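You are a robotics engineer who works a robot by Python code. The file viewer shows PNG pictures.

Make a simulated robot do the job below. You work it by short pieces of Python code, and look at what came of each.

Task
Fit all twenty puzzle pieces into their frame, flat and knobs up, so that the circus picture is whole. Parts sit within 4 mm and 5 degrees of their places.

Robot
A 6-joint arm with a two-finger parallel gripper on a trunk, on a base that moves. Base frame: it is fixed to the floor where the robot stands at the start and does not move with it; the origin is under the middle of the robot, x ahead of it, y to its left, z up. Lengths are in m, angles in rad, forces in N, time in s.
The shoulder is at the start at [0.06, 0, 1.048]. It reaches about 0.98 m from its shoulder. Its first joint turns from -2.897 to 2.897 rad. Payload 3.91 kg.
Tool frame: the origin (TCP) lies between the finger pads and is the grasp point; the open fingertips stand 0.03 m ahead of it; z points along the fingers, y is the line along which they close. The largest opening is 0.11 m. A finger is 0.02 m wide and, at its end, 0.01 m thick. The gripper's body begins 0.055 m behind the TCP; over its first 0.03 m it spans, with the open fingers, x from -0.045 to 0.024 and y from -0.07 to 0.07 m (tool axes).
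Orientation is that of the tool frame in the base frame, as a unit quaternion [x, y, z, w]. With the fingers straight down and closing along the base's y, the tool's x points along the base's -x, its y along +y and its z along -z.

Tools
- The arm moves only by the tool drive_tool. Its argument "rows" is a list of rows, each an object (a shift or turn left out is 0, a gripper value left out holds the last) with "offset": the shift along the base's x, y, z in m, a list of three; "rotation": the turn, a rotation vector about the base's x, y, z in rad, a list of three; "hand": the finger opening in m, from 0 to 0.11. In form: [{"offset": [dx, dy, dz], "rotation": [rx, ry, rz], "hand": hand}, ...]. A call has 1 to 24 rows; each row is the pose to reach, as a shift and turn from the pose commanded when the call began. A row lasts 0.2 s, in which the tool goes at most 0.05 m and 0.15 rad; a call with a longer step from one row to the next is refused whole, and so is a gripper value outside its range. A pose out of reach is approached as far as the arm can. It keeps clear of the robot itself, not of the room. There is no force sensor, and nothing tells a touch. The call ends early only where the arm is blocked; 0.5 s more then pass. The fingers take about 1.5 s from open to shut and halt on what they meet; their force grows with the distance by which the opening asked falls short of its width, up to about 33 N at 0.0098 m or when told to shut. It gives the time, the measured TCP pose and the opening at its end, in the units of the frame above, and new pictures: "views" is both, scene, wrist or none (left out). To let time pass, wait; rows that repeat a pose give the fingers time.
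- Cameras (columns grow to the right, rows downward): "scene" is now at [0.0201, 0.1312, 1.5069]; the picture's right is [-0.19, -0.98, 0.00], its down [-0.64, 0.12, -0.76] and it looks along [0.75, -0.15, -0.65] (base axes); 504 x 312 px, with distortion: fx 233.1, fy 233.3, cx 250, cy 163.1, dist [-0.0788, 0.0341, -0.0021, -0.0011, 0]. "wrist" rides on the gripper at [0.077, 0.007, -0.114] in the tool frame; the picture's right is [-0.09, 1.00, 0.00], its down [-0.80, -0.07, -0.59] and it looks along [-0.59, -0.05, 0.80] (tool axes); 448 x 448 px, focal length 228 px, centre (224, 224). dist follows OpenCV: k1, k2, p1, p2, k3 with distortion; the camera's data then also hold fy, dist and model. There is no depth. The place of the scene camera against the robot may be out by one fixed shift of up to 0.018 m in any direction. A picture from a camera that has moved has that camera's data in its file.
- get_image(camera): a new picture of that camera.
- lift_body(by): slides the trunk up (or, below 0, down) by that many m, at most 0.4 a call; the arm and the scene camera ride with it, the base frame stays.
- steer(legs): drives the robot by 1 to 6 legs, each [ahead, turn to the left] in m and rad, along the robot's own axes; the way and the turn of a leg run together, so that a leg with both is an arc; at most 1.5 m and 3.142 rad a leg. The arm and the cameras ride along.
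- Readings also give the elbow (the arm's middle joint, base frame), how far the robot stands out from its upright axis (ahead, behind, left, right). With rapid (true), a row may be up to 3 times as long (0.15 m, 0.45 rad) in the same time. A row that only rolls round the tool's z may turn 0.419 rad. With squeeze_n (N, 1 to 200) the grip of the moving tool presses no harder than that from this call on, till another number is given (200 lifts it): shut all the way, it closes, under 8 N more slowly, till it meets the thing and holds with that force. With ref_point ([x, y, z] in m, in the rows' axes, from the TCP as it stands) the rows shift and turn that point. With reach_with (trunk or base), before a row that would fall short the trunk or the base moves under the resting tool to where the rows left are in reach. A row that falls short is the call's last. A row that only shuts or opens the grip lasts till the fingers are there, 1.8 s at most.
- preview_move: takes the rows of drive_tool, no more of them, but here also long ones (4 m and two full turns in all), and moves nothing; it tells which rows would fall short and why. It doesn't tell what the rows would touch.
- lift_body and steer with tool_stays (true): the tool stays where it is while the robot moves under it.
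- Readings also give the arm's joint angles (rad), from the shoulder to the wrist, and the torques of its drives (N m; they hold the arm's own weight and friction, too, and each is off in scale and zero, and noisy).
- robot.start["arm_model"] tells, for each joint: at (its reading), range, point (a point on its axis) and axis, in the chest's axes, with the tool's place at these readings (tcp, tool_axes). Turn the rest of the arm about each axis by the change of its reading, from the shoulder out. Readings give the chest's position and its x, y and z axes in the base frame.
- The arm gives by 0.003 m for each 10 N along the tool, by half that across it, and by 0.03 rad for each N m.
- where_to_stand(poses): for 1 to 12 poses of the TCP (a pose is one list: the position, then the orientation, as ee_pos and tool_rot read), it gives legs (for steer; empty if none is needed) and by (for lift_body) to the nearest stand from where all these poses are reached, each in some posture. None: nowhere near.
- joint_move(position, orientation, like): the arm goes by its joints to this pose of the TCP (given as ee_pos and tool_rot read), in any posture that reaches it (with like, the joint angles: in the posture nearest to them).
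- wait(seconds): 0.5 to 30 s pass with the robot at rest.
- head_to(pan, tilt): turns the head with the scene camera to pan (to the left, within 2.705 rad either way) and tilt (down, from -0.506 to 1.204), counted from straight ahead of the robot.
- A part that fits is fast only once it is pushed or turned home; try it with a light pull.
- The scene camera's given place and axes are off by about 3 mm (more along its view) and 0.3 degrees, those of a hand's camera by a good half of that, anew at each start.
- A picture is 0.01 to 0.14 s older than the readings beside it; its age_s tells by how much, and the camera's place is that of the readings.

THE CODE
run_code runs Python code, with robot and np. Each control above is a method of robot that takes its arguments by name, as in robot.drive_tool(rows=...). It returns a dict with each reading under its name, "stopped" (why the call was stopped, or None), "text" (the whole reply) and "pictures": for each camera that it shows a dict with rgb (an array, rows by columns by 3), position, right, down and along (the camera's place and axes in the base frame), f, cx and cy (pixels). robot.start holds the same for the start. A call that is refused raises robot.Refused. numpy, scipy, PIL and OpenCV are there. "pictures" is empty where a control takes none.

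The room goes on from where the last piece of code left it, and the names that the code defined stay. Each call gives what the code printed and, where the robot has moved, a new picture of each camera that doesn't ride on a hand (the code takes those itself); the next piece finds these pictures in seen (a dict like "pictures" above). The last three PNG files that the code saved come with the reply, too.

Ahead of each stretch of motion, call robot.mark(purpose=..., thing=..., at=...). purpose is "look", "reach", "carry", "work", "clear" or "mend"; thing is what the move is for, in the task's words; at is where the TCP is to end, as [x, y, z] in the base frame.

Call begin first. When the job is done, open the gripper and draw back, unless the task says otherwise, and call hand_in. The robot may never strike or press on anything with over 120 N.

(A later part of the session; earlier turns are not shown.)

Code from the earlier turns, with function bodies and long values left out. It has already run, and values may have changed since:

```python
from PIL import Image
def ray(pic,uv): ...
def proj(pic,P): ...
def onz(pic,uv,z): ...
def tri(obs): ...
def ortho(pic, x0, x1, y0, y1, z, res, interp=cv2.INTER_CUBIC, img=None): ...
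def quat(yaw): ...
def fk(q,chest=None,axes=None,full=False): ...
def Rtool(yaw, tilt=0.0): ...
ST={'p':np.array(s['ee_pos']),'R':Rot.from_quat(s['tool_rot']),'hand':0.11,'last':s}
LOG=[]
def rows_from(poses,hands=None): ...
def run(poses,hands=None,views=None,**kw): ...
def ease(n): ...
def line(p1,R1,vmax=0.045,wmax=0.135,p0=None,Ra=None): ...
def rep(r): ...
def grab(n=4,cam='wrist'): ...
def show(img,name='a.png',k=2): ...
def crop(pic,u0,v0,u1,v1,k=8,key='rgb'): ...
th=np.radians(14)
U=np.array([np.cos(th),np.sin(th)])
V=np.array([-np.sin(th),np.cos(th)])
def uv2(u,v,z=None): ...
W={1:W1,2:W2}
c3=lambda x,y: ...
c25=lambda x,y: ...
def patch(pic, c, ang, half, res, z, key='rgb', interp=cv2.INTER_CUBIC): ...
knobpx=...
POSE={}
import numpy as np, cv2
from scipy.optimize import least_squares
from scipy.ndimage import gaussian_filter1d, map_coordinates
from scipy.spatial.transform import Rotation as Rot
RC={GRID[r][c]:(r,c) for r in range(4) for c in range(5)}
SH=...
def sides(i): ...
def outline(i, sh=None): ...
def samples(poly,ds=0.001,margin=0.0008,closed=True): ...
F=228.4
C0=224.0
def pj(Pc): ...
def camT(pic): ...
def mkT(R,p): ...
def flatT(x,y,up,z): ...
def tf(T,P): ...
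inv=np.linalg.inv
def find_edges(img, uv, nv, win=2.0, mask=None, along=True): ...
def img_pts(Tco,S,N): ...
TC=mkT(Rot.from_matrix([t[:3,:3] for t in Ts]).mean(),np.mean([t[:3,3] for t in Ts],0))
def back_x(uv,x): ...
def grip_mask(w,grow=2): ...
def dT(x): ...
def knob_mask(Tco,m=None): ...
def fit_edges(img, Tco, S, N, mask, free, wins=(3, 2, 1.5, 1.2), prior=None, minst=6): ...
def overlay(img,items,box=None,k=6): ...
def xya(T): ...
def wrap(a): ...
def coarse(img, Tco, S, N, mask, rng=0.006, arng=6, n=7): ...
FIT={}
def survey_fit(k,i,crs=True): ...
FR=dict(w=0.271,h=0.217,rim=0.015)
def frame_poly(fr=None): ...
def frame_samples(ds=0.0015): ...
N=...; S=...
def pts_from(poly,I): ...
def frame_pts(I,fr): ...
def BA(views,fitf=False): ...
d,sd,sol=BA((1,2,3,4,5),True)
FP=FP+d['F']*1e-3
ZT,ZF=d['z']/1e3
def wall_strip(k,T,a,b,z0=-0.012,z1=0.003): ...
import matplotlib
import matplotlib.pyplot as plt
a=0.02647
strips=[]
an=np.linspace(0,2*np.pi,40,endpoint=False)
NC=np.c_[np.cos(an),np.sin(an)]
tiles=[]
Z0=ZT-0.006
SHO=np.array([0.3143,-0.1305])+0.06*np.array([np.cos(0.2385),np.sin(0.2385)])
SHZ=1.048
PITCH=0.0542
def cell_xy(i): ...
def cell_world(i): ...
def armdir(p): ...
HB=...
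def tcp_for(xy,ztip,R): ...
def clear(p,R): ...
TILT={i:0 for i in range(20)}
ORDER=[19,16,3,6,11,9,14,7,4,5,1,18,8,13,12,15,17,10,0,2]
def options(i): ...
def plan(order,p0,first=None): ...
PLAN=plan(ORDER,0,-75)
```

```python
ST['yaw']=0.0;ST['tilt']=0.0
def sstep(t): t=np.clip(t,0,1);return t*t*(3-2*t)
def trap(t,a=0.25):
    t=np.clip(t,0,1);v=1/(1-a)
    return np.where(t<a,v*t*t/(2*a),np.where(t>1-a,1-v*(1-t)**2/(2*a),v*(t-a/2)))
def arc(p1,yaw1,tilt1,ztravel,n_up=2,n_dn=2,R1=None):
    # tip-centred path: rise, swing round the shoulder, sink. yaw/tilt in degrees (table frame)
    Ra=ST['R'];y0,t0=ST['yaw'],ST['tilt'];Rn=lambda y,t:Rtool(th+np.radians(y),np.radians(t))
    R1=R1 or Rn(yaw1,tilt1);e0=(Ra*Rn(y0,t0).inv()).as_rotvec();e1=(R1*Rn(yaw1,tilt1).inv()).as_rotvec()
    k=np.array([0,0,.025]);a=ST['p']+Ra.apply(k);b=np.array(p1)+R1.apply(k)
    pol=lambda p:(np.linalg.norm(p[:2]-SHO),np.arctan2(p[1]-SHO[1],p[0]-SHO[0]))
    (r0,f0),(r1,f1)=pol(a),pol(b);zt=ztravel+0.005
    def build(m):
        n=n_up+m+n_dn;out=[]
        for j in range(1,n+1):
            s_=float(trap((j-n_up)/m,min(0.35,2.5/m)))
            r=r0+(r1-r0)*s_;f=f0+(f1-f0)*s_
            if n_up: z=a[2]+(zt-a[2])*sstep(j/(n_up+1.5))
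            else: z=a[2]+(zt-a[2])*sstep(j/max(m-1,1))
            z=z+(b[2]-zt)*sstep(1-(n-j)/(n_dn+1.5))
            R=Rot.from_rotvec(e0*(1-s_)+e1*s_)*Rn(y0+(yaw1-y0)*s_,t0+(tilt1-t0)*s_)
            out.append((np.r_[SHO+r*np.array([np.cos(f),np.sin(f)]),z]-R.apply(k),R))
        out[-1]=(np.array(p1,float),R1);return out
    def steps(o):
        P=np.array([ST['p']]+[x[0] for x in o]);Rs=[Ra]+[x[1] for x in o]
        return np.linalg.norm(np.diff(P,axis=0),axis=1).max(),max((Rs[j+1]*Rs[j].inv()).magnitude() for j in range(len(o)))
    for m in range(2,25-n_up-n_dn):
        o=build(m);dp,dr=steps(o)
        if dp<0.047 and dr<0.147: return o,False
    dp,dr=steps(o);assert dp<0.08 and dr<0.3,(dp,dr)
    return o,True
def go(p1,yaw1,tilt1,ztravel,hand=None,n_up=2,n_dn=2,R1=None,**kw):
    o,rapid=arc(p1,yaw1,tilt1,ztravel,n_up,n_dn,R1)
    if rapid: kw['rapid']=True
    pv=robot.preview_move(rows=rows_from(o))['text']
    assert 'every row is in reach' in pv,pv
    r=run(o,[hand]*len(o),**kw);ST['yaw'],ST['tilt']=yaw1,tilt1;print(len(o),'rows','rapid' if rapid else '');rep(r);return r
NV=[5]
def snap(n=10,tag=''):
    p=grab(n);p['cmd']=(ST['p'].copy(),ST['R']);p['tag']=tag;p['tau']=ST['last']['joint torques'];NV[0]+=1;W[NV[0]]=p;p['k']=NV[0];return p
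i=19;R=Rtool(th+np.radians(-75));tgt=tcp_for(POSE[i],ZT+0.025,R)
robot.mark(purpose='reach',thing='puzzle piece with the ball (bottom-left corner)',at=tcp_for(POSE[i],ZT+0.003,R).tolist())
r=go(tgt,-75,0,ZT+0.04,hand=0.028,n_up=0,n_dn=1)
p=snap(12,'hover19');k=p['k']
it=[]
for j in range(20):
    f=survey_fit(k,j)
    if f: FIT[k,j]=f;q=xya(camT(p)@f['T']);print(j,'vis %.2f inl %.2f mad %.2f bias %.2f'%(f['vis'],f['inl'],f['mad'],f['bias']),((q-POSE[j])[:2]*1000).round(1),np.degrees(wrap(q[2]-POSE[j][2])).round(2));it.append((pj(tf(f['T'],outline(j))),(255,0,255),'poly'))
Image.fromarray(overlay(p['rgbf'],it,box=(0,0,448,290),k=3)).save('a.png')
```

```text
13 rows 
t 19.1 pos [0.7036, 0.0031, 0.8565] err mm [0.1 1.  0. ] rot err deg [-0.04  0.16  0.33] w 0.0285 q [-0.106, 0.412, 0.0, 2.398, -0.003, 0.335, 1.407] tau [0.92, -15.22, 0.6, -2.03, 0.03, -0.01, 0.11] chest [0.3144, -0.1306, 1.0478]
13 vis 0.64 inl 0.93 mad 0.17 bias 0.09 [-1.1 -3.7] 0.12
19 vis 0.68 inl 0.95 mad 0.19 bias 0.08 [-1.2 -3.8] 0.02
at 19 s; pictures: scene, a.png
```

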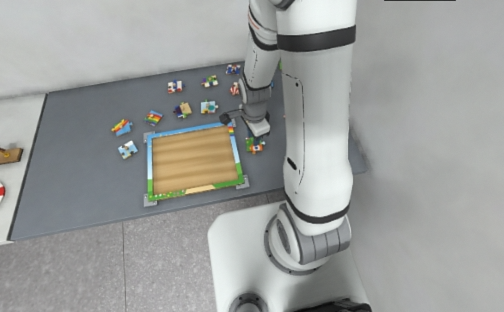

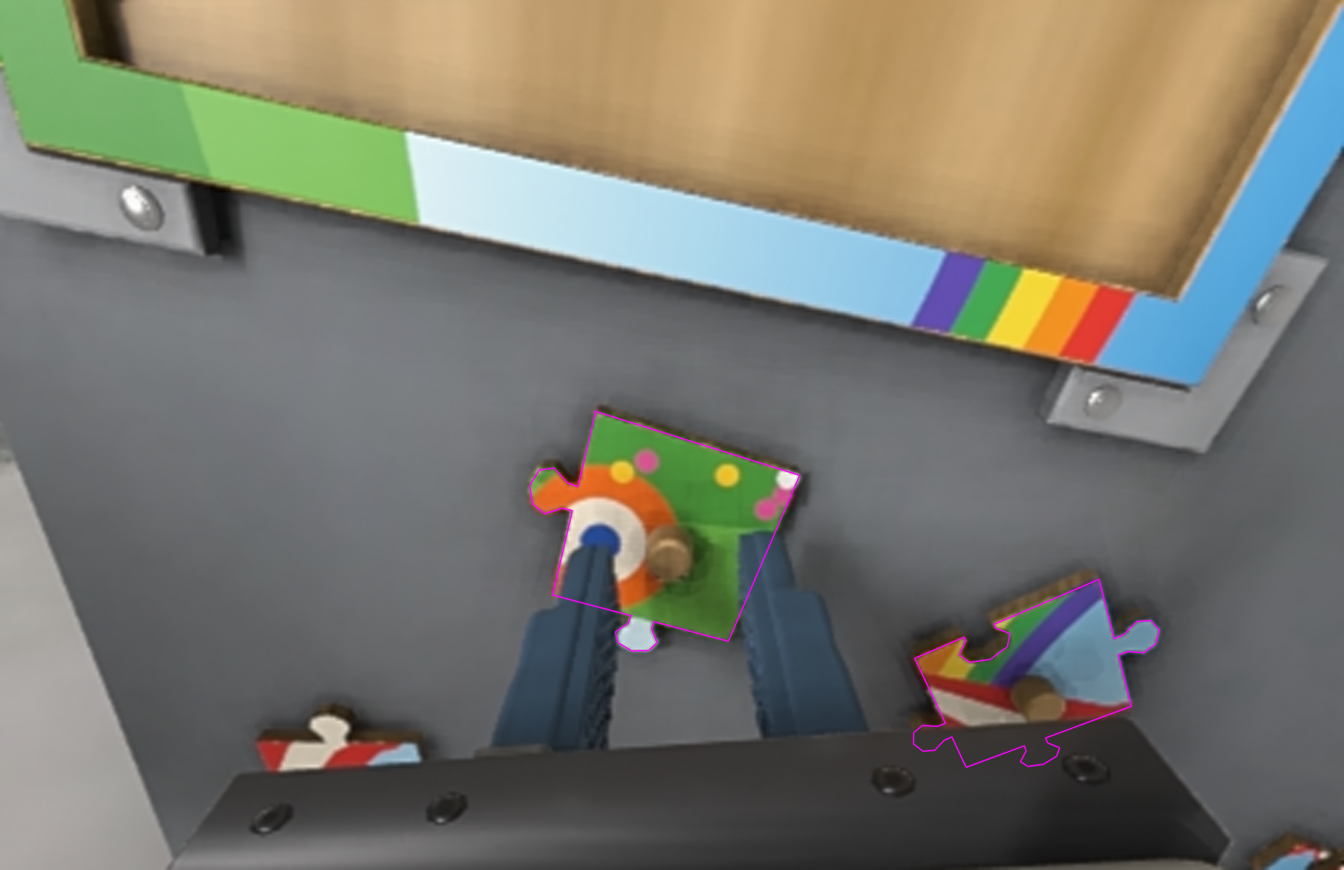

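```python
from scipy.sparse import lil_matrix
def frame_fit(p,Tc,wins=(5,3,2,1.5),free=(0,1,5),prior=[.05,.05,.5]):
    S,N,I=frame_samples();m=grip_mask(p['width'])
    Tco=inv(Tc)@flatT(*FP,ZF);ok=tf(Tco,S)[:,2]>0.05;S,N,I=S[ok],N[ok],I[ok]
    f=fit_edges(p['rgbf'],Tco,S,N,m,free,wins=wins,prior=prior)
    if f: f['I']=I[f['ok']]
    return f
Tc6=flatT(*POSE[19],ZT)@inv(FIT[6,19]['T'])
FIT[6,'F']=frame_fit(W[6],Tc6,free=range(6),prior=[.05,.05,.05,.5,.5,.5]);print({k:FIT[6,'F'][k] for k in('n','inl','mad','bias')})
FIT[1,'F']=frame_fit(W[1],camT(W[1])@dT(np.array([3.26,.81,.11,2.2,0,-2.4])*1e-3),free=range(6),prior=[.05,.05,.05,.5,.5,.5],wins=(3,2,1.5));print({k:FIT[1,'F'][k] for k in('n','inl','mad','bias')})
def BA2(views,camfun,mprior=(3,3,6,4,4,4),cprior=(.5,.5,.5,1.5,1.5,1.5),it=6):
    # mount correction m is in the camera frame; Gauss-Newton with IRLS
    idx={};n=0
    def add(nm,l):
        nonlocal n;idx[nm]=np.arange(n,n+l);n+=l
    for i in range(20): add(('p',i),3)
    add('F',3);add('z',2);add('fr',3);add('a',1);add('m',6);add('b',1)
    for k in views: add(('c',k),6)
    x=np.zeros(n);T0={k:camfun(k) for k in views}
    def block(k,i,f,x):
        Tc=T0[k]@dT(x[idx['m']]*1e-3)@dT(x[idx['c',k]]*1e-3)
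        if i=='F':
            T=flatT(*(FP+x[idx['F']]*1e-3),ZF+x[idx['z'][1]]*1e-3);S=frame_pts(f['I'],dict(zip(('w','h','rim'),np.array([FR['w'],FR['h'],FR['rim']])+x[idx['fr']]*1e-3)))
        else:
            T=flatT(*(POSE[i]+x[idx['p',i]]*1e-3),ZT+x[idx['z'][0]]*1e-3);S=f['S']*(1+x[idx['a'][0]]/SH['a'])
        return (((pj(tf(inv(Tc)@T,S))-f['E'])*f['nv']).sum(1)+x[idx['b'][0]])*f['wt']/0.3
    obs=[(k,i,f) for (k,i),f in FIT.items() if k in views]
    for k,i,f in obs:
        if i!='F': f['S']=pts_from(outline(i),f['I'])
    pw=np.full(n,1e-2);pw[idx['m']]=1/np.array(mprior)
    for k in views: pw[idx['c',k]]=1/np.array(cprior)/(8 if k==1 else 1)
    for t in range(it):
        H=np.diag(pw**2);g=pw**2*x;cost=0
        for k,i,f in obs:
            ii=np.r_[idx['m'],idx['c',k],idx['b'],idx['z'],(np.r_[idx['F'],idx['fr']] if i=='F' else np.r_[idx['p',i],idx['a']])]
            r=block(k,i,f,x);J=np.zeros((len(r),len(ii)))
            for c,j in enumerate(ii):
                y=x.copy();y[j]+=1e-3;J[:,c]=(block(k,i,f,y)-r)/1e-3
            cc=[10,4,2,1,1,1,1,1,1,1][t];w=0.36/(1+(r/cc)**2);H[np.ix_(ii,ii)]+=J.T@(J*w[:,None]);g[ii]+=J.T@(w*r);cost+=0.36*np.log1p(r*r).sum()
        x=x-np.linalg.solve(H,g)
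    sd=np.sqrt(np.diag(inv(H)));return {k:x[v] for k,v in idx.items()},{k:sd[v] for k,v in idx.items()},cost+((pw*x)**2).sum()
def cmdT(k): return mkT(W[k]['cmd'][1],W[k]['cmd'][0])
def eeT(k): return mkT(Rot.from_quat(W[k]['tool_rot']),W[k]['ee_pos'])
for nm,cf in(('reported cam',lambda k:camT(W[k])),('ee reading',lambda k:eeT(k)@TC),('cmd',lambda k:(cmdT(k)@TC if k>2 else camT(W[k])))):
    d,sd,cost=BA2((1,2,3,4,5,6),cf,it=8);print(nm,cost)
    for n in ['z','fr','a','F','m','b']+[('c',k) for k in (2,3,4,5,6)]: print('  ',n,d[n].round(2),sd[n].round(2))
    Tm=TC@dT(d['m']*1e-3);print('  mount',Tm[:3,3].round(4),pj(tf(inv(Tm),np.array([[0.01,-0.01625,0.03],[0.01,0.01625,0.03],[0.01,-0.055,0.03],[0.01,0.055,0.03]]))).round(1).tolist())
```

```text
{'n': 364, 'inl': 0.978021978021978, 'mad': 0.154179473355494, 'bias': np.float64(-0.31668583305211473)}
{'n': 852, 'inl': 0.9553990610328639, 'mad': 0.12623311208312285, 'bias': np.float64(0.05730002712441851)}
reported cam 1207.3318007013702
   z [2.22 2.23] [4.2 4.2]
   fr [ 0.4   0.13 -0.1 ] [0.41 0.32 0.04]
   a [0.02] [0.04]
   F [-3.05 -0.68 -0.9 ] [0.54 0.54 1.37]
   m [-0.14 -1.47 -4.34 -0.83 -2.08  1.85] [0.5  2.49 3.39 0.85 1.05 1.26]
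   b [0.07] [0.01]
   ('c', 2) [-0.19  0.13 -0.45 -0.66  0.45 -0.04] [0.43 0.38 0.32 0.99 0.84 0.76]
   ('c', 3) [-0.03  0.02 -0.3  -0.44 -0.32  0.49] [0.35 0.36 0.29 1.12 0.92 0.84]
   ('c', 4) [ 0.09  0.23  1.02  0.23 -0.21  0.07] [0.33 0.33 0.27 1.01 0.86 0.77]
   ('c', 5) [ 0.06 -0.26 -0.49  0.2   0.47  1.2 ] [0.38 0.34 0.3  0.96 0.85 0.73]
   ('c', 6) [ 0.03 -0.18  0.19  0.53 -0.69 -1.42] [0.5  0.43 0.37 1.15 1.05 0.84]
  mount [ 0.0803  0.0061 -0.1152] [[201.3, 182.9], [247.9, 179.0], [147.0, 187.3], [304.8, 174.3]]
ee reading 1218.8123586007541
   z [0.73 0.78] [4.21 4.2 ]
   fr [ 0.71  0.4  -0.08] [0.41 0.32 0.04]
   a [0.06] [0.04]
   F [-2.53 -0.92  0.49] [0.54 0.54 1.37]
   m [-0.41 -1.21 -3.43 -1.24 -1.61  0.52] [0.5  2.49 3.4  0.85 1.05 1.26]
   b [0.07] [0.01]
   ('c', 2) [ 0.26  0.14 -0.55  0.13  2.98 -1.3 ] [0.43 0.38 0.32 0.99 0.84 0.76]
   ('c', 3) [-0.26 -0.28 -0.17  0.08 -0.69  2.34] [0.35 0.36 0.29 1.12 0.92 0.84]
   ('c', 4) [-0.39  0.    1.01  0.31 -0.72 -0.87] [0.33 0.33 0.27 1.01 0.86 0.77]
   ('c', 5) [ 0.33 -0.21  0.13 -0.84  0.32 -0.17] [0.38 0.34 0.3  0.96 0.85 0.73]
   ('c', 6) [ 0.01  0.32 -0.47  0.09 -2.13  0.07] [0.5  0.43 0.36 1.15 1.05 0.84]
  mount [ 0.0796  0.0058 -0.1147] [[201.5, 182.1], [248.4, 178.3], [146.9, 186.5], [305.7, 173.7]]
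cmd 1219.0196821387567
   z [0.74 0.76] [4.21 4.21]
   fr [ 0.83  0.5  -0.09] [0.41 0.32 0.04]
   a [0.05] [0.04]
   F [-2.73 -1.48  1.34] [0.54 0.54 1.37]
   m [-0.48 -1.26 -3.8   0.06 -0.77 -2.74] [0.5  2.49 3.4  0.85 1.05 1.26]
   b [0.07] [0.01]
   ('c', 2) [-0.15 -0.31  0.1  -0.86  0.24  2.42] [0.43 0.38 0.32 0.99 0.85 0.76]
   ('c', 3) [-0.5  -0.03  0.38  0.12 -0.1   0.58] [0.35 0.36 0.29 1.12 0.93 0.84]
   ('c', 4) [0.71 0.64 0.2  0.   0.86 0.26] [0.33 0.33 0.27 1.01 0.86 0.77]
   ('c', 5) [-0.13 -0.52 -0.42  0.94 -0.38 -0.62] [0.38 0.34 0.3  0.96 0.85 0.73]
   ('c', 6) [ 0.02  0.18 -0.29 -0.22 -0.74 -3.04] [0.5  0.43 0.37 1.15 1.05 0.84]
  mount [ 0.0798  0.0057 -0.1149] [[201.6, 182.5], [248.4, 178.9], [147.1, 186.7], [305.5, 174.5]]
at 19 s; pictures: none, as the robot has not moved
```

```python
def avgT(Ts,w=None): return mkT(Rot.from_matrix([t[:3,:3] for t in Ts]).mean(w),np.average([t[:3,3] for t in Ts],0,w))
def toolT(k):
    Ts=[camT(W[k])@inv(TC),eeT(k)];return avgT(Ts,[2,1])
d,sd,cost=BA2((1,2,3,4,5,6),lambda k:toolT(k)@TC,it=8);print(cost,d['m'],d['z'])
Tm=TC@dT(d['m']*1e-3);print(Tm[:3,3])
obs_=[((1,-1,.0325),(200.2,181.6)),((1,1,.0325),(248.9,177.4)),((1,-1,.1099),(146.9,185.6)),((1,1,.1099),(305.0,172.7)),((-1,-1,.1099),(153.5,208.3)),((-1,1,.1099),(302.0,197.0)),((-1,-1,.0325),(204.2,205.2))]
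def rs(x):
    T=Tm.copy();T[:3,3]+=x[:3]*1e-3
    P=np.array([[a*x[3]*1e-3,b*(w/2+x[4]*1e-3),0.03] for (a,b,w),_ in obs_])
    return np.r_[(pj(tf(inv(T),P))-[o[1] for o in obs_]).ravel()/0.4,x[:2]/0.5]
so=least_squares(rs,[0,0,0,10,0]);print(so.x.round(2),(so.fun*.4).round(1))
for dz in (0,so.x[2]*1e-3):
    T=Tm.copy();T[2,3]+=dz;TC_=TC;TC=T;print(back_x(np.array([(197,648),(937,597)])/2.5-.3,0.024).round(4));TC=TC_
```

```text
1206.9143369722667 [-0.22720037 -1.38986046 -4.02326989 -0.96700744 -1.9211498   1.40800907] [1.71192378 1.73305225]
[ 0.08003937  0.00599395 -0.11501722]
[-0.11  0.15 -2.51  9.67  0.93] [-0.  -0.2 -0.   0.  -0.3  0.2  0.1  0.1  0.5  0.2 -0.1  0.2 -0.2 -0.5
 -0.1  0.1]
[[ 0.024  -0.0535 -0.0545]
 [ 0.024   0.0536 -0.054 ]]
[[ 0.024  -0.0535 -0.057 ]
 [ 0.024   0.0536 -0.0565]]
at 19 s; pictures: none, as the robot has not moved
```

```python
TCF=Tm.copy();TCF[2,3]=-0.1173
def apply_BA(d):
    global FP,ZT,ZF,TCF
    for i in range(20): POSE[i]=POSE[i]+d['p',i]*1e-3
    FP=FP+d['F']*1e-3;ZT+=d['z'][0]*1e-3;ZF+=d['z'][1]*1e-3;TCF=TCF@dT(d['m']*1e-3)
d,sd,cost=BA2((1,2,3,4,5,6),lambda k:toolT(k)@TCF,mprior=(.1,.1,.1,2,2,2),it=8);apply_BA(d)
print(cost,ZT,ZF,FP,d['fr'],d['a'],FR,SH['a'])
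FR.update(w=0.2718,h=0.2173,rim=0.0151)
def grip_mask(w,grow=2):
    m=np.zeros((448,448),np.uint8)
    cv2.fillPoly(m,[np.array([(78,258),(375,238),(411,281),(447,340),(447,447),(0,447),(0,372),(48,299)],np.int32)],1)
    Ti=inv(TCF)
    for sg in (-1,1):
        for (z0,z1,t) in ((0.0,0.0303,0.0102),(-0.056,0.0025,0.0142)):
            P=np.array([[x,sg*(w/2+y),z] for x in(-0.01,0.01) for y in(0.0005,t) for z in(z0,z1)])
            h=cv2.convexHull((pj(tf(Ti,P))*16).astype(np.int32));cv2.fillConvexPoly(m,h,1,8,4)
    if grow: m=cv2.dilate(m,np.ones((2*grow+1,2*grow+1),np.uint8))
    return m>0
KH=0.012
i=19;R=Rtool(th+np.radians(-75));tgt=tcp_for(POSE[i],ZT+0.003,R);print(tgt,ST['p'])
r=run(line(tgt,R,vmax=0.012));rep(r)
p=snap(10,'grasp19')
def fit_piece(p,i,Tco,free=(0,1,2,5),crs=None,prior=None,wins=(2.5,1.5,1.2),extra=None):
    S,N,I=samples(outline(i));m=knob_mask(Tco,grip_mask(p['width']))
    if extra is not None: m=m|extra
    if crs: Tco=coarse(p['rgbf'],Tco,S,N,m,*crs)
    f=fit_edges(p['rgbf'],Tco,S,N,m,free,wins=wins,prior=prior)
    if f: f['I']=I[f['ok']]
    return f
def fs(f): return 'n %d inl %.2f mad %.2f bias %.2f'%(f['n'],f['inl'],f['mad'],f['bias'])
f=fit_piece(p,i,inv(toolT(p['k'])@TCF)@flatT(*POSE[i],ZT));print(fs(f),((TCF@f['T'])[:3,3]*1000).round(2),f['sd'].round(2))
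Image.fromarray(overlay(p['rgbf'],[(pj(tf(f['T'],outline(i))),(255,0,255),'poly')],box=(140,110,310,260),k=7)).save('a.png')
```

```text
1205.800628257378 0.8054898341748311 0.8092939750886742 [0.63808595 0.20372899 0.24269187] [ 0.50603629  0.2237452  -0.09550816] [0.02992289] {'w': 0.2715, 'h': 0.2171, 'rim': 0.0152} 26.47
[0.70055896 0.00122136 0.83848983] [0.70350317 0.00205065 0.85649489]
t 19.8 pos [0.6994, 0.0021, 0.8397] err mm [-1.2  0.9  1.2] rot err deg [0.02 0.26 0.33] w 0.0285 q [-0.106, 0.459, 0.0, 2.409, -0.003, 0.276, 1.407] tau [1.53, -16.48, 0.66, -2.49, 0.01, 0.04, 0.06] chest [0.3144, -0.1304, 1.0478]
n 156 inl 0.90 mad 0.20 bias -0.04 [-1.22  0.93 32.75] [0.07 0.19 0.36 0.19 0.07]
at 20 s; pictures: scene, a.png
```

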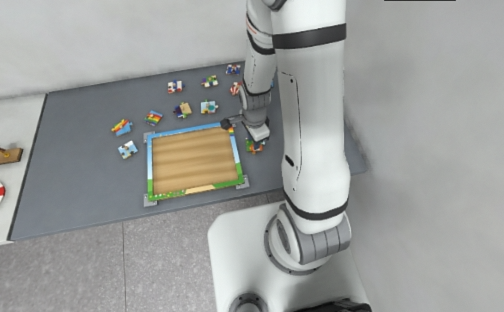

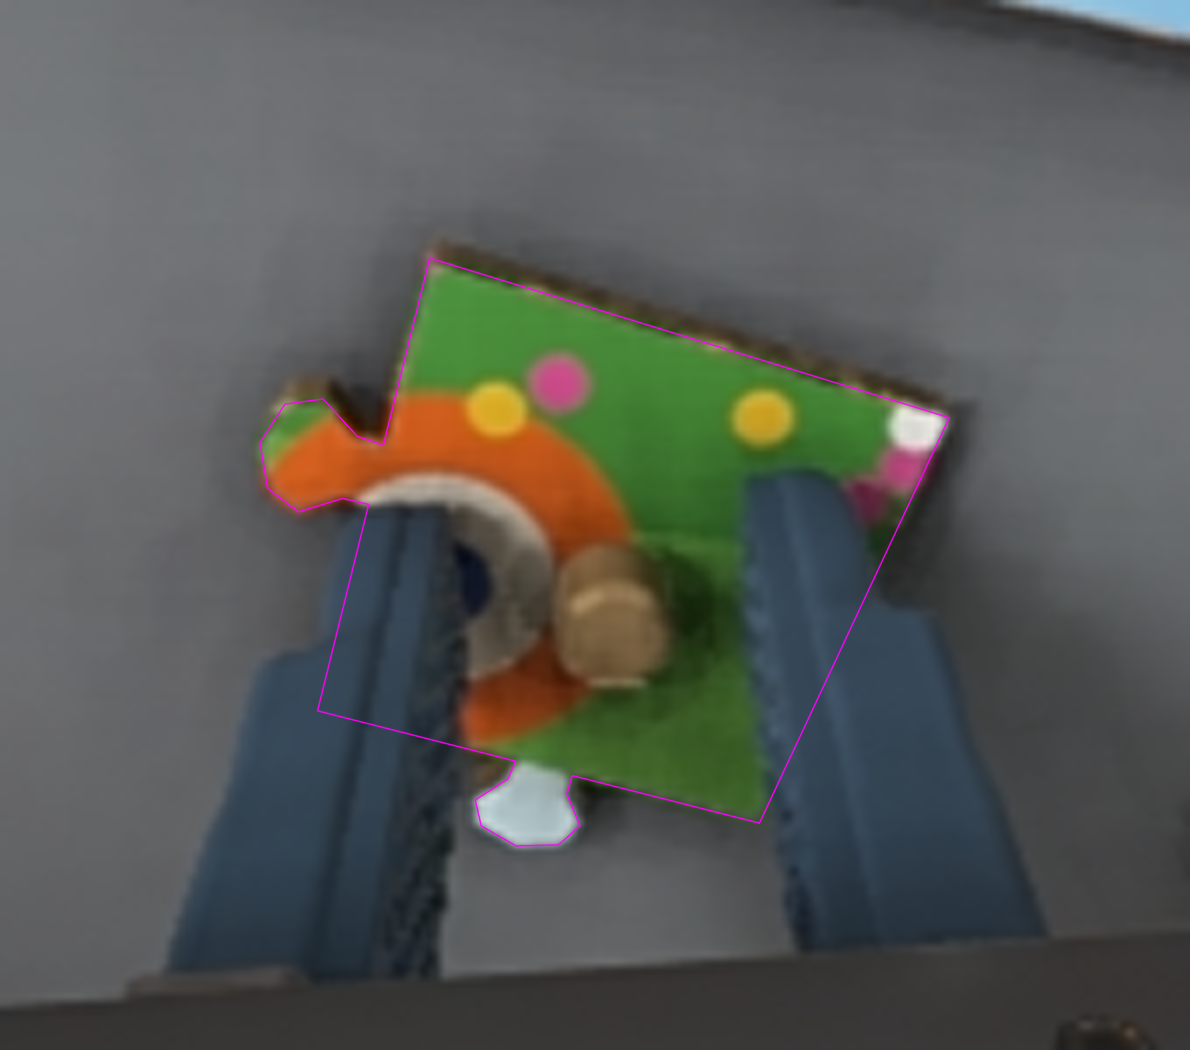

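```python
r=run([(ST['p'],ST['R'])],[0.0],squeeze_n=16);rep(r)
p=snap(10,'held19')
f2=fit_piece(p,i,f['T']);print(fs(f2),((TCF@f2['T'])[:3,3]*1000).round(2),f2['sd'].round(2),np.degrees(Rot.from_matrix((inv(f['T'])@f2['T'])[:3,:3]).as_rotvec()).round(2))
f3=fit_piece(p,i,f2['T'],free=range(6));print(fs(f3),((TCF@f3['T'])[:3,3]*1000).round(2),f3['sd'].round(2),np.degrees(Rot.from_matrix((inv(f['T'])@f3['T'])[:3,:3]).as_rotvec()).round(2))
Image.fromarray(overlay(p['rgbf'],[(pj(tf(f2['T'],outline(i))),(255,0,255),'poly'),(f2['E'],(0,255,255),'pts')],box=(140,110,310,260),k=7)).save('a.png')
```

```text
t 21.2 pos [0.6992, 0.0009, 0.8402] err mm [-1.4 -0.3  1.7] rot err deg [-0.04  0.16  0.33] w 0.0107 q [-0.106, 0.457, 0.0, 2.409, -0.002, 0.278, 1.405] tau [1.25, -15.28, 0.64, -2.28, -0.03, 0.07, 0.08] chest [0.3143, -0.1305, 1.0478]
n 155 inl 0.87 mad 0.24 bias 0.03 [-0.87 -0.32 33.42] [0.07 0.22 0.46 0.21 0.09] [0.   0.   0.26]
n 155 inl 0.86 mad 0.22 bias 0.05 [-0.85 -0.32 33.4 ] [0.07 0.23 0.48 0.6  0.94 0.36 0.1 ] [-0.39  0.09  0.32]
at 21 s; pictures: scene, a.png
```

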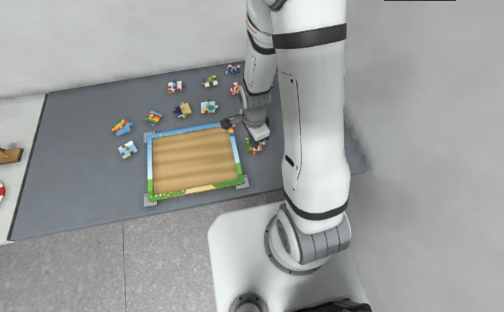

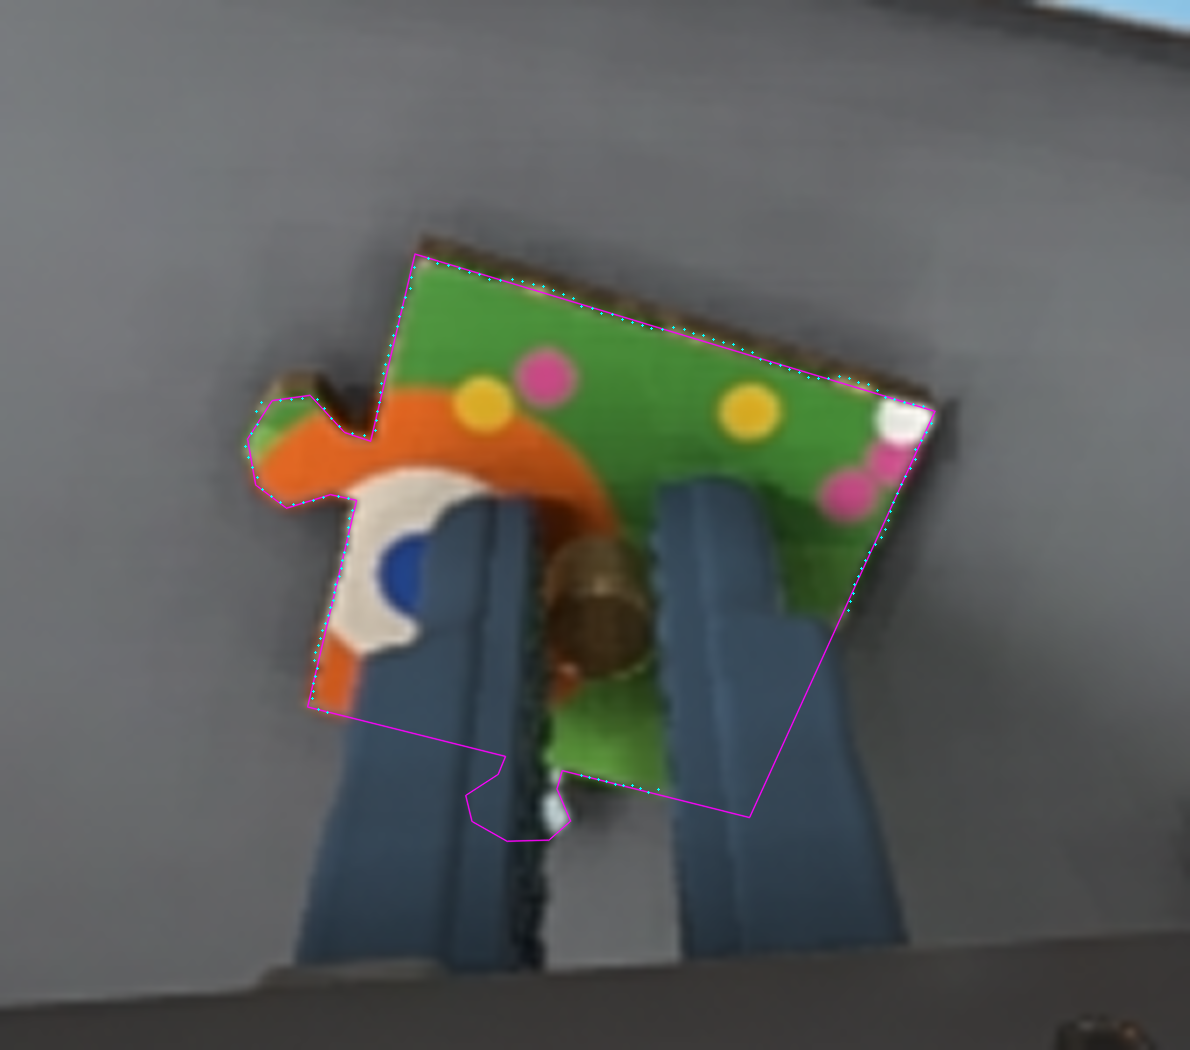

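```python
def cmd_err():
    ks=[k for k in W if k>2][-40:]
    dp=np.mean([toolT(k)[:3,3]-W[k]['cmd'][0] for k in ks],0)
    dr=np.mean([(Rot.from_matrix(toolT(k)[:3,:3])*W[k]['cmd'][1].inv()).as_rotvec() for k in ks],0)
    return dp,dr
def to_cmd(T):
    dp,dr=cmd_err();return T[:3,3]-dp,Rot.from_rotvec(-dr)*Rot.from_matrix(T[:3,:3])
print(cmd_err())
HELD=dict(i=19,Tcp=f2['T'])
def yaw_near(R,guess):
    x=-R.apply([1,0,0]);y=np.degrees(np.arctan2(x[1],x[0])-th);return guess+(y-guess+180)%360-180
HOV=0.009
def carry(i,pyaw,name,rel=None):
    Ttp=TCF@HELD['Tcp'];c=cell_xy(i)
    rel=rel if rel is not None else np.r_[c,0]
    Twp=flatT(*FP,ZF)@mkT(Rot.from_euler('z',rel[2]),[rel[0],rel[1],HOV])
    p1,R1=to_cmd(Twp@inv(Ttp));y=yaw_near(R1,pyaw)
    robot.mark(purpose='carry',thing=name,at=(p1-[0,0,HOV]).tolist())
    return go(p1,y,ST['tilt'],ZT+0.042,R1=R1)
r=carry(19,22,'puzzle piece with the ball (bottom-left corner)')
p=snap(12,'hov19');k=p['k']
f=fit_piece(p,19,HELD['Tcp'],free=range(6),prior=[0,0,0,1,1,0]);print(fs(f),((TCF@f['T'])[:3,3]*1000).round(2),f['sd'].round(2),np.degrees(Rot.from_matrix((inv(HELD['Tcp'])@f['T'])[:3,:3]).as_rotvec()).round(2))
S,N,I=frame_samples()
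Image.fromarray(overlay(p['rgbf'],[(pj(tf(f['T'],outline(19))),(255,0,255),'poly'),(pj(tf(inv(toolT(k)@TCF)@flatT(*FP,ZF),S)),(255,0,0),'pts')],box=(0,0,448,270),k=3)).save('a.png')
```

```text
(array([-0.0006008 ,  0.00052124,  0.0006683 ]), array([-0.00138693,  0.00300903,  0.00415763]))
18 rows 
t 25.1 pos [0.5328, 0.2885, 0.8516] err mm [ 0.  -0.3  0.6] rot err deg [-0.23 -0.36  0.  ] w 0.0 q [-0.963, 0.541, 0.0, 2.142, -0.021, 0.463, 0.595] tau [0.7, -19.46, 0.56, -3.0, -0.02, -0.07, 0.16] chest [0.3143, -0.1304, 1.0478]
Traceback (most recent call last):
  File "code28", line 23, in <module>
    f=fit_piece(p,19,HELD['Tcp'],free=range(6),prior=[0,0,0,1,1,0]);print(fs(f),((TCF@f['T'])[:3,3]*1000).round(2),f['sd'].round(2),np.degrees(Rot.from_matrix((inv(HELD['Tcp'])@f['T'])[:3,:3]).as_rotvec()).round(2))
                                                                          ~~^^^
  File "code26", line 31, in fs
    def fs(f): return 'n %d inl %.2f mad %.2f bias %.2f'%(f['n'],f['inl'],f['mad'],f['bias'])
                                                          ~^^^^^
TypeError: 'NoneType' object is not subscriptable
at 25 s; pictures: scene
```

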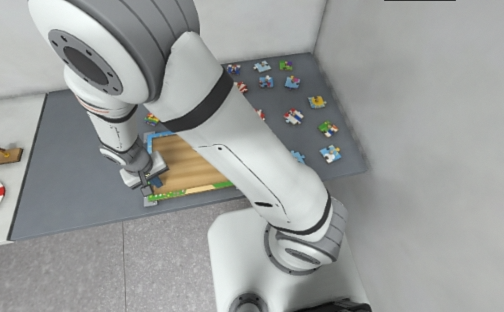

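```python
show(p['rgb'],'a.png',2.5)
S4=grab(6,'scene');Image.fromarray(crop(S4,100,60,380,230,5)).save('b.png')
print(LOG[-1]['text'])
```

```text
time: 25.1
ee_pos: [0.5328, 0.2885, 0.8516]
tool_rot: [-0.307, 0.952, -0.005, 0.004]
width: 0.0
joint angles: [-0.963, 0.541, 0.0, 2.142, -0.021, 0.463, 0.595]
joint torques: [0.7, -19.46, 0.56, -3.0, -0.02, -0.07, 0.16]
elbow: [0.4593, 0.1061, 1.3733]
joints allow a turn about the tool's z of: [2.443, -3.491]
trunk travel left (down, up): [-0.473, 0.137]
robot x, y, heading: [0.3148, -0.1293, 0.24]
stands out: [0.366, 0.26, 0.418, 0.263]
chest position: [0.3143, -0.1304, 1.0478]
chest axes: [[0.9717, 0.2362, -0.0001], [-0.2362, 0.9717, -0.0001], [0.0001, 0.0002, 1.0]]
head pan, tilt: [-0.199, 1.098]
at 25 s; pictures: a.png, b.png
```

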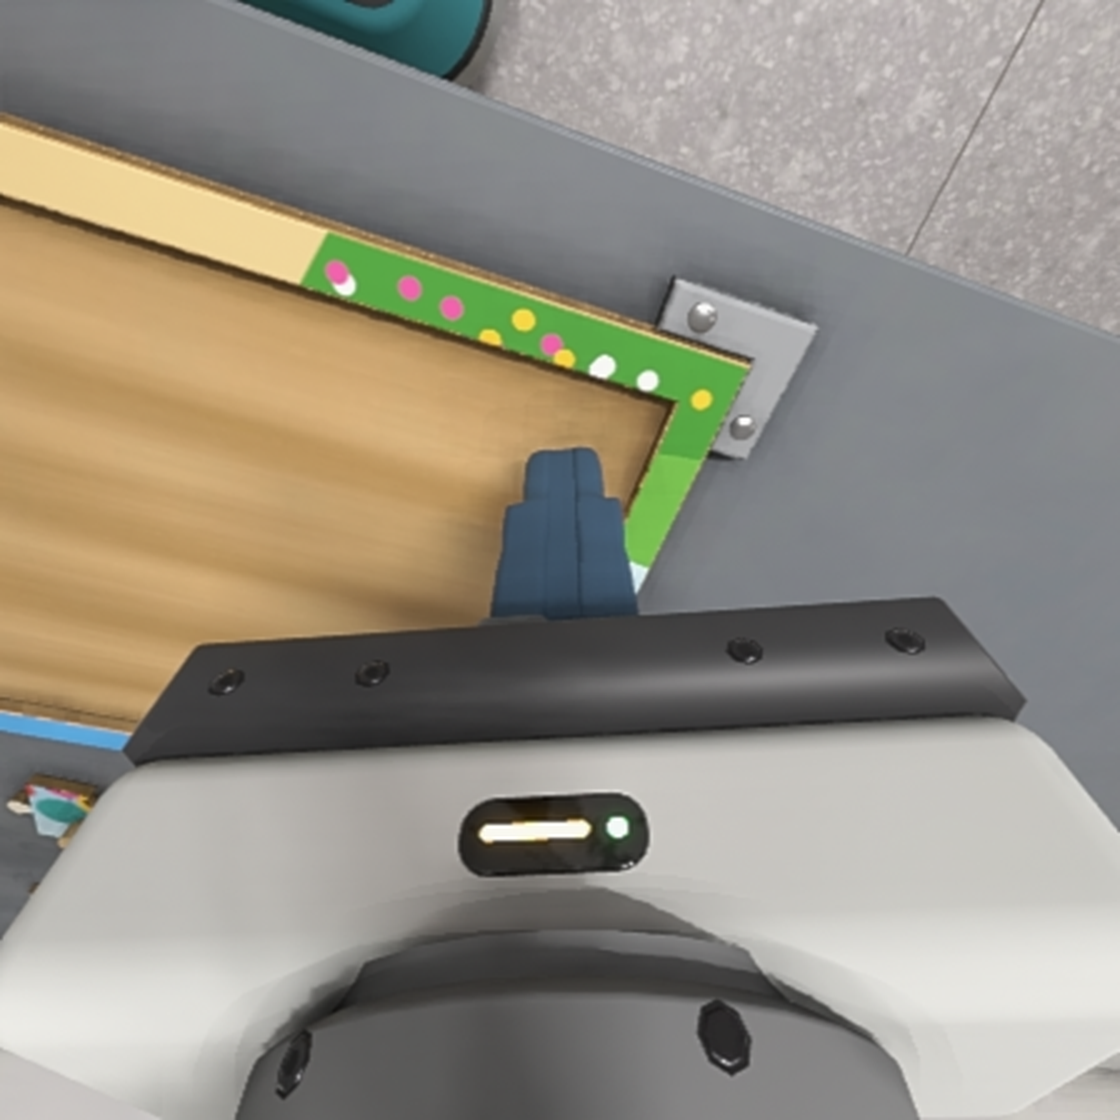

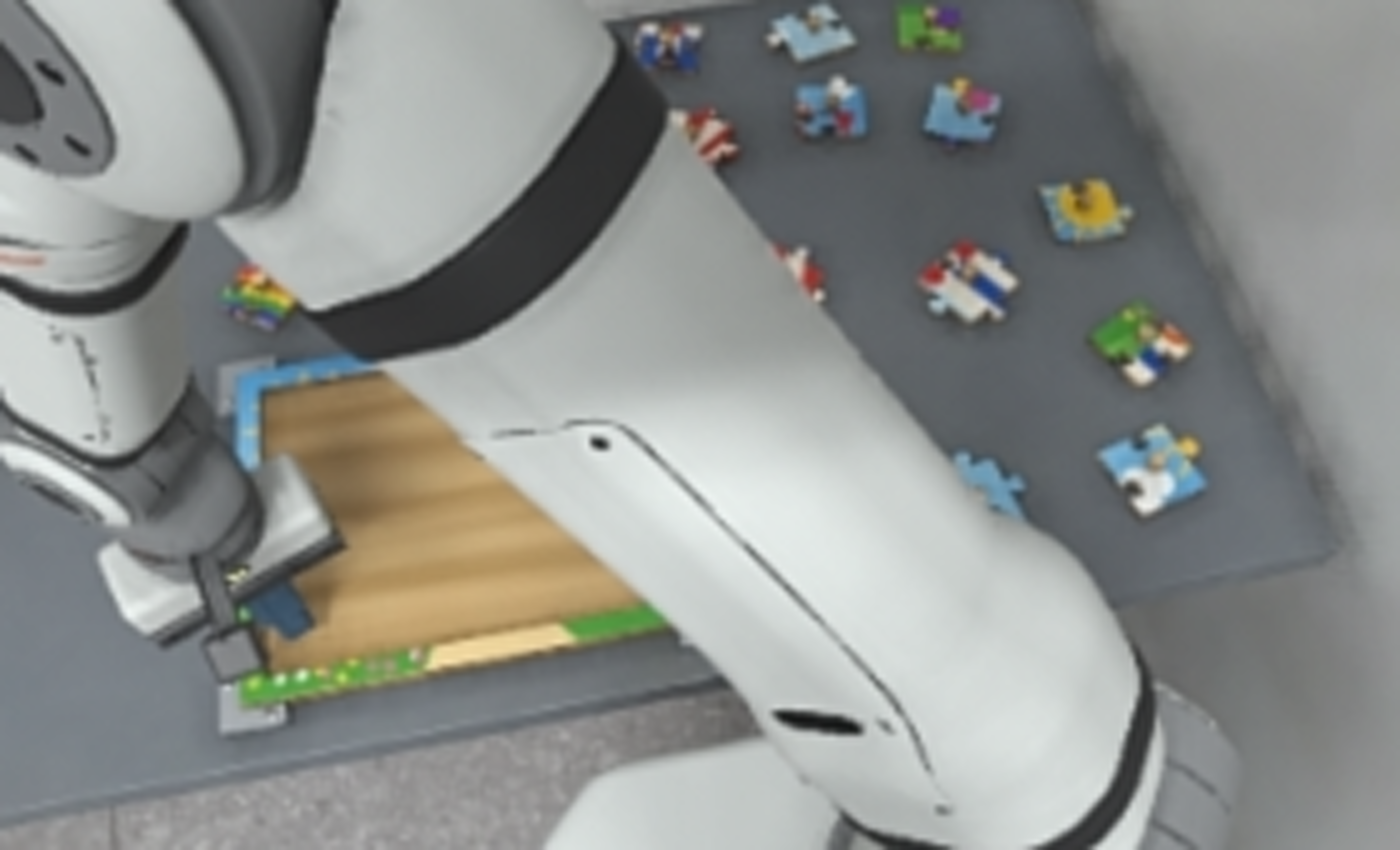

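```python
k=p['k'];FIT[k,'F']=frame_fit(W[k],toolT(k)@TCF,free=range(6),prior=[.3,.3,.3,2,2,2]);f=FIT[k,'F'];print(fs(f),((toolT(k)@TCF@f['T'])[:3,3]-np.r_[FP[:2],ZF])*1000)
i=19;R=Rtool(th+np.radians(-35));tgt=tcp_for(POSE[i],ZT+0.03,R)
robot.mark(purpose='mend',thing='puzzle piece with the ball, which slipped',at=tgt.tolist())
r=go(tgt,-35,0,ZT+0.04,hand=0.028,n_up=1,n_dn=1)
p=snap(12,'hover19b');k=p['k']
Tco=inv(toolT(k)@TCF)@flatT(*POSE[19],ZT)
Image.fromarray(overlay(p['rgbf'],[(pj(tf(Tco,outline(19))),(255,0,255),'poly')],box=(0,0,448,290),k=3)).save('a.png')
```

```text
n 375 inl 0.95 mad 0.12 bias 0.29 [-1.36750012 -3.59651587 -0.69936301]
13 rows 
t 28.0 pos [0.7, 0.0013, 0.8664] err mm [-0.6  0.1  0.9] rot err deg [-0.18  0.27  0.27] w 0.0282 q [-0.106, 0.384, 0.0, 2.403, -0.003, 0.361, 0.712] tau [0.5, -15.3, 0.7, -3.01, -0.14, -0.03, 0.18] chest [0.3144, -0.1303, 1.0478]
at 28 s; pictures: scene, a.png
```

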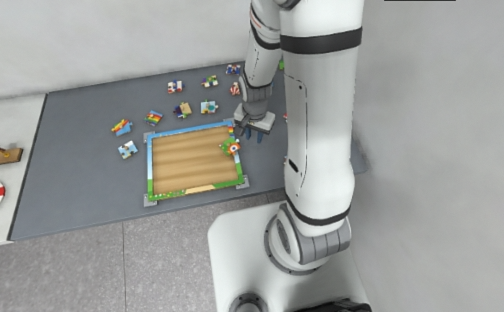

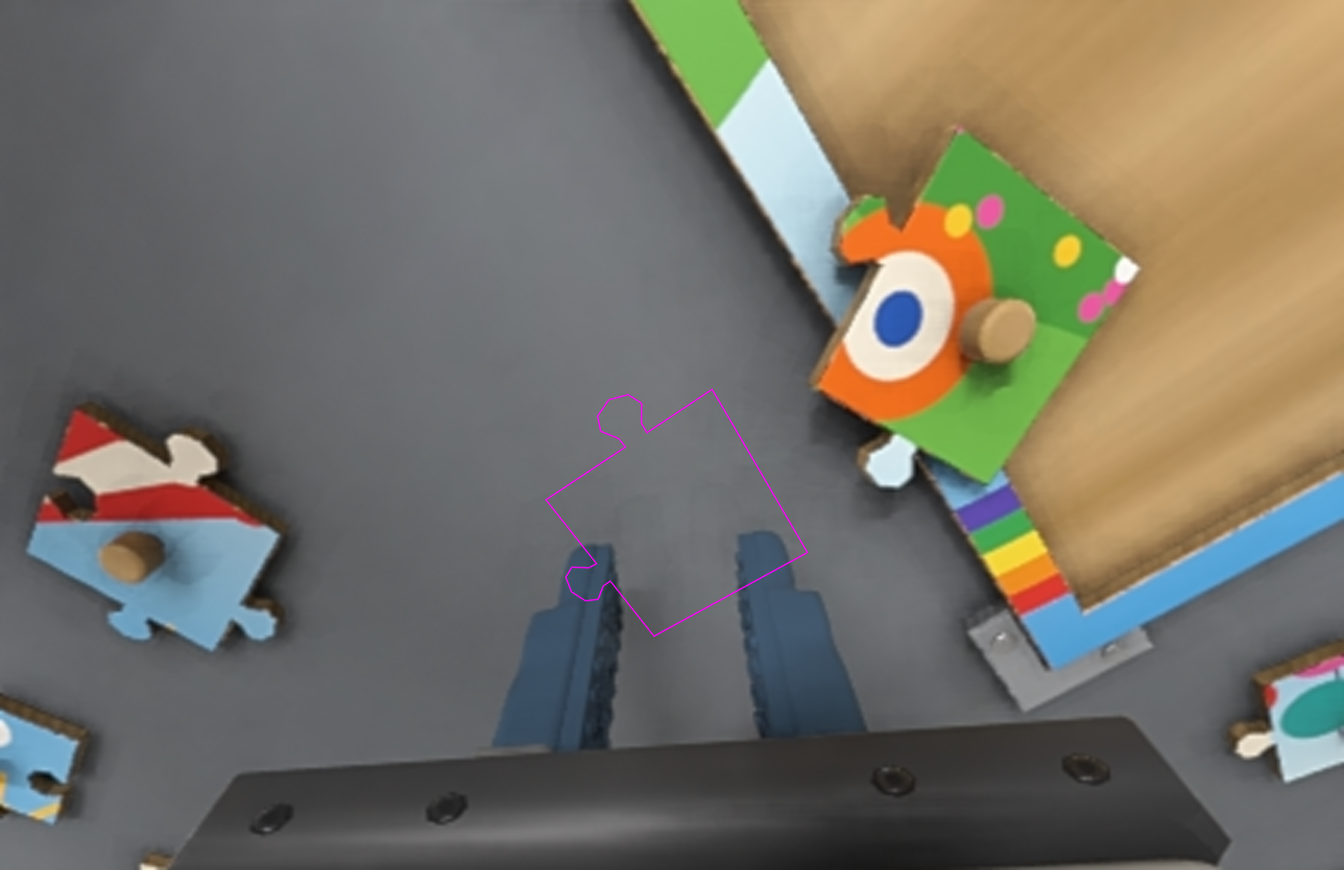

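```python
print([(k,W[k].get('tag'),W[k]['width']) for k in W])
def side_view(p,x=0.01,y0=-0.035,y1=0.035,z0=-0.04,z1=0.04,res=0.0001):
    Y,Z=np.meshgrid(np.arange(y0,y1,res),np.arange(z0,z1,res))
    uv=pj(tf(inv(TCF),np.stack([np.full_like(Y,x),Y,Z],-1))).astype(np.float32)
    im=cv2.remap(p['rgbf'],uv[...,0],uv[...,1],cv2.INTER_CUBIC);return (255*np.clip(im/160,0,1)**0.8).astype(np.uint8)
ims=[side_view(W[k],y0=-.028,y1=.028) for k in (7,8,9)]
for im,k in zip(ims,(7,8,9)):
    for sg in(-1,1):
        x=int((sg*W[k]['width']/2+.028)/1e-4);im[::10,x]=(255,255,0)
Image.fromarray(np.hstack(ims)).save('a.png')
Image.fromarray(np.hstack([(255*np.clip(crop(W[k],205,172,245,222,18,'rgbf')/170,0,1)**.8).astype(np.uint8) for k in (7,8)])).save('b.png')
Image.fromarray(crop(W[10],305,85,360,140,16)).save('c.png')
```

```text
[(1, None, 0.0325), (2, None, 0.0325), (3, None, 0.0325), (4, None, 0.0325), (5, None, 0.0325), (6, 'hover19', 0.0285), (7, 'grasp19', 0.0285), (8, 'held19', 0.0107), (9, 'hov19', 0.0), (10, 'hover19b', 0.0282)]
at 28 s; pictures: a.png, b.png, c.png
```

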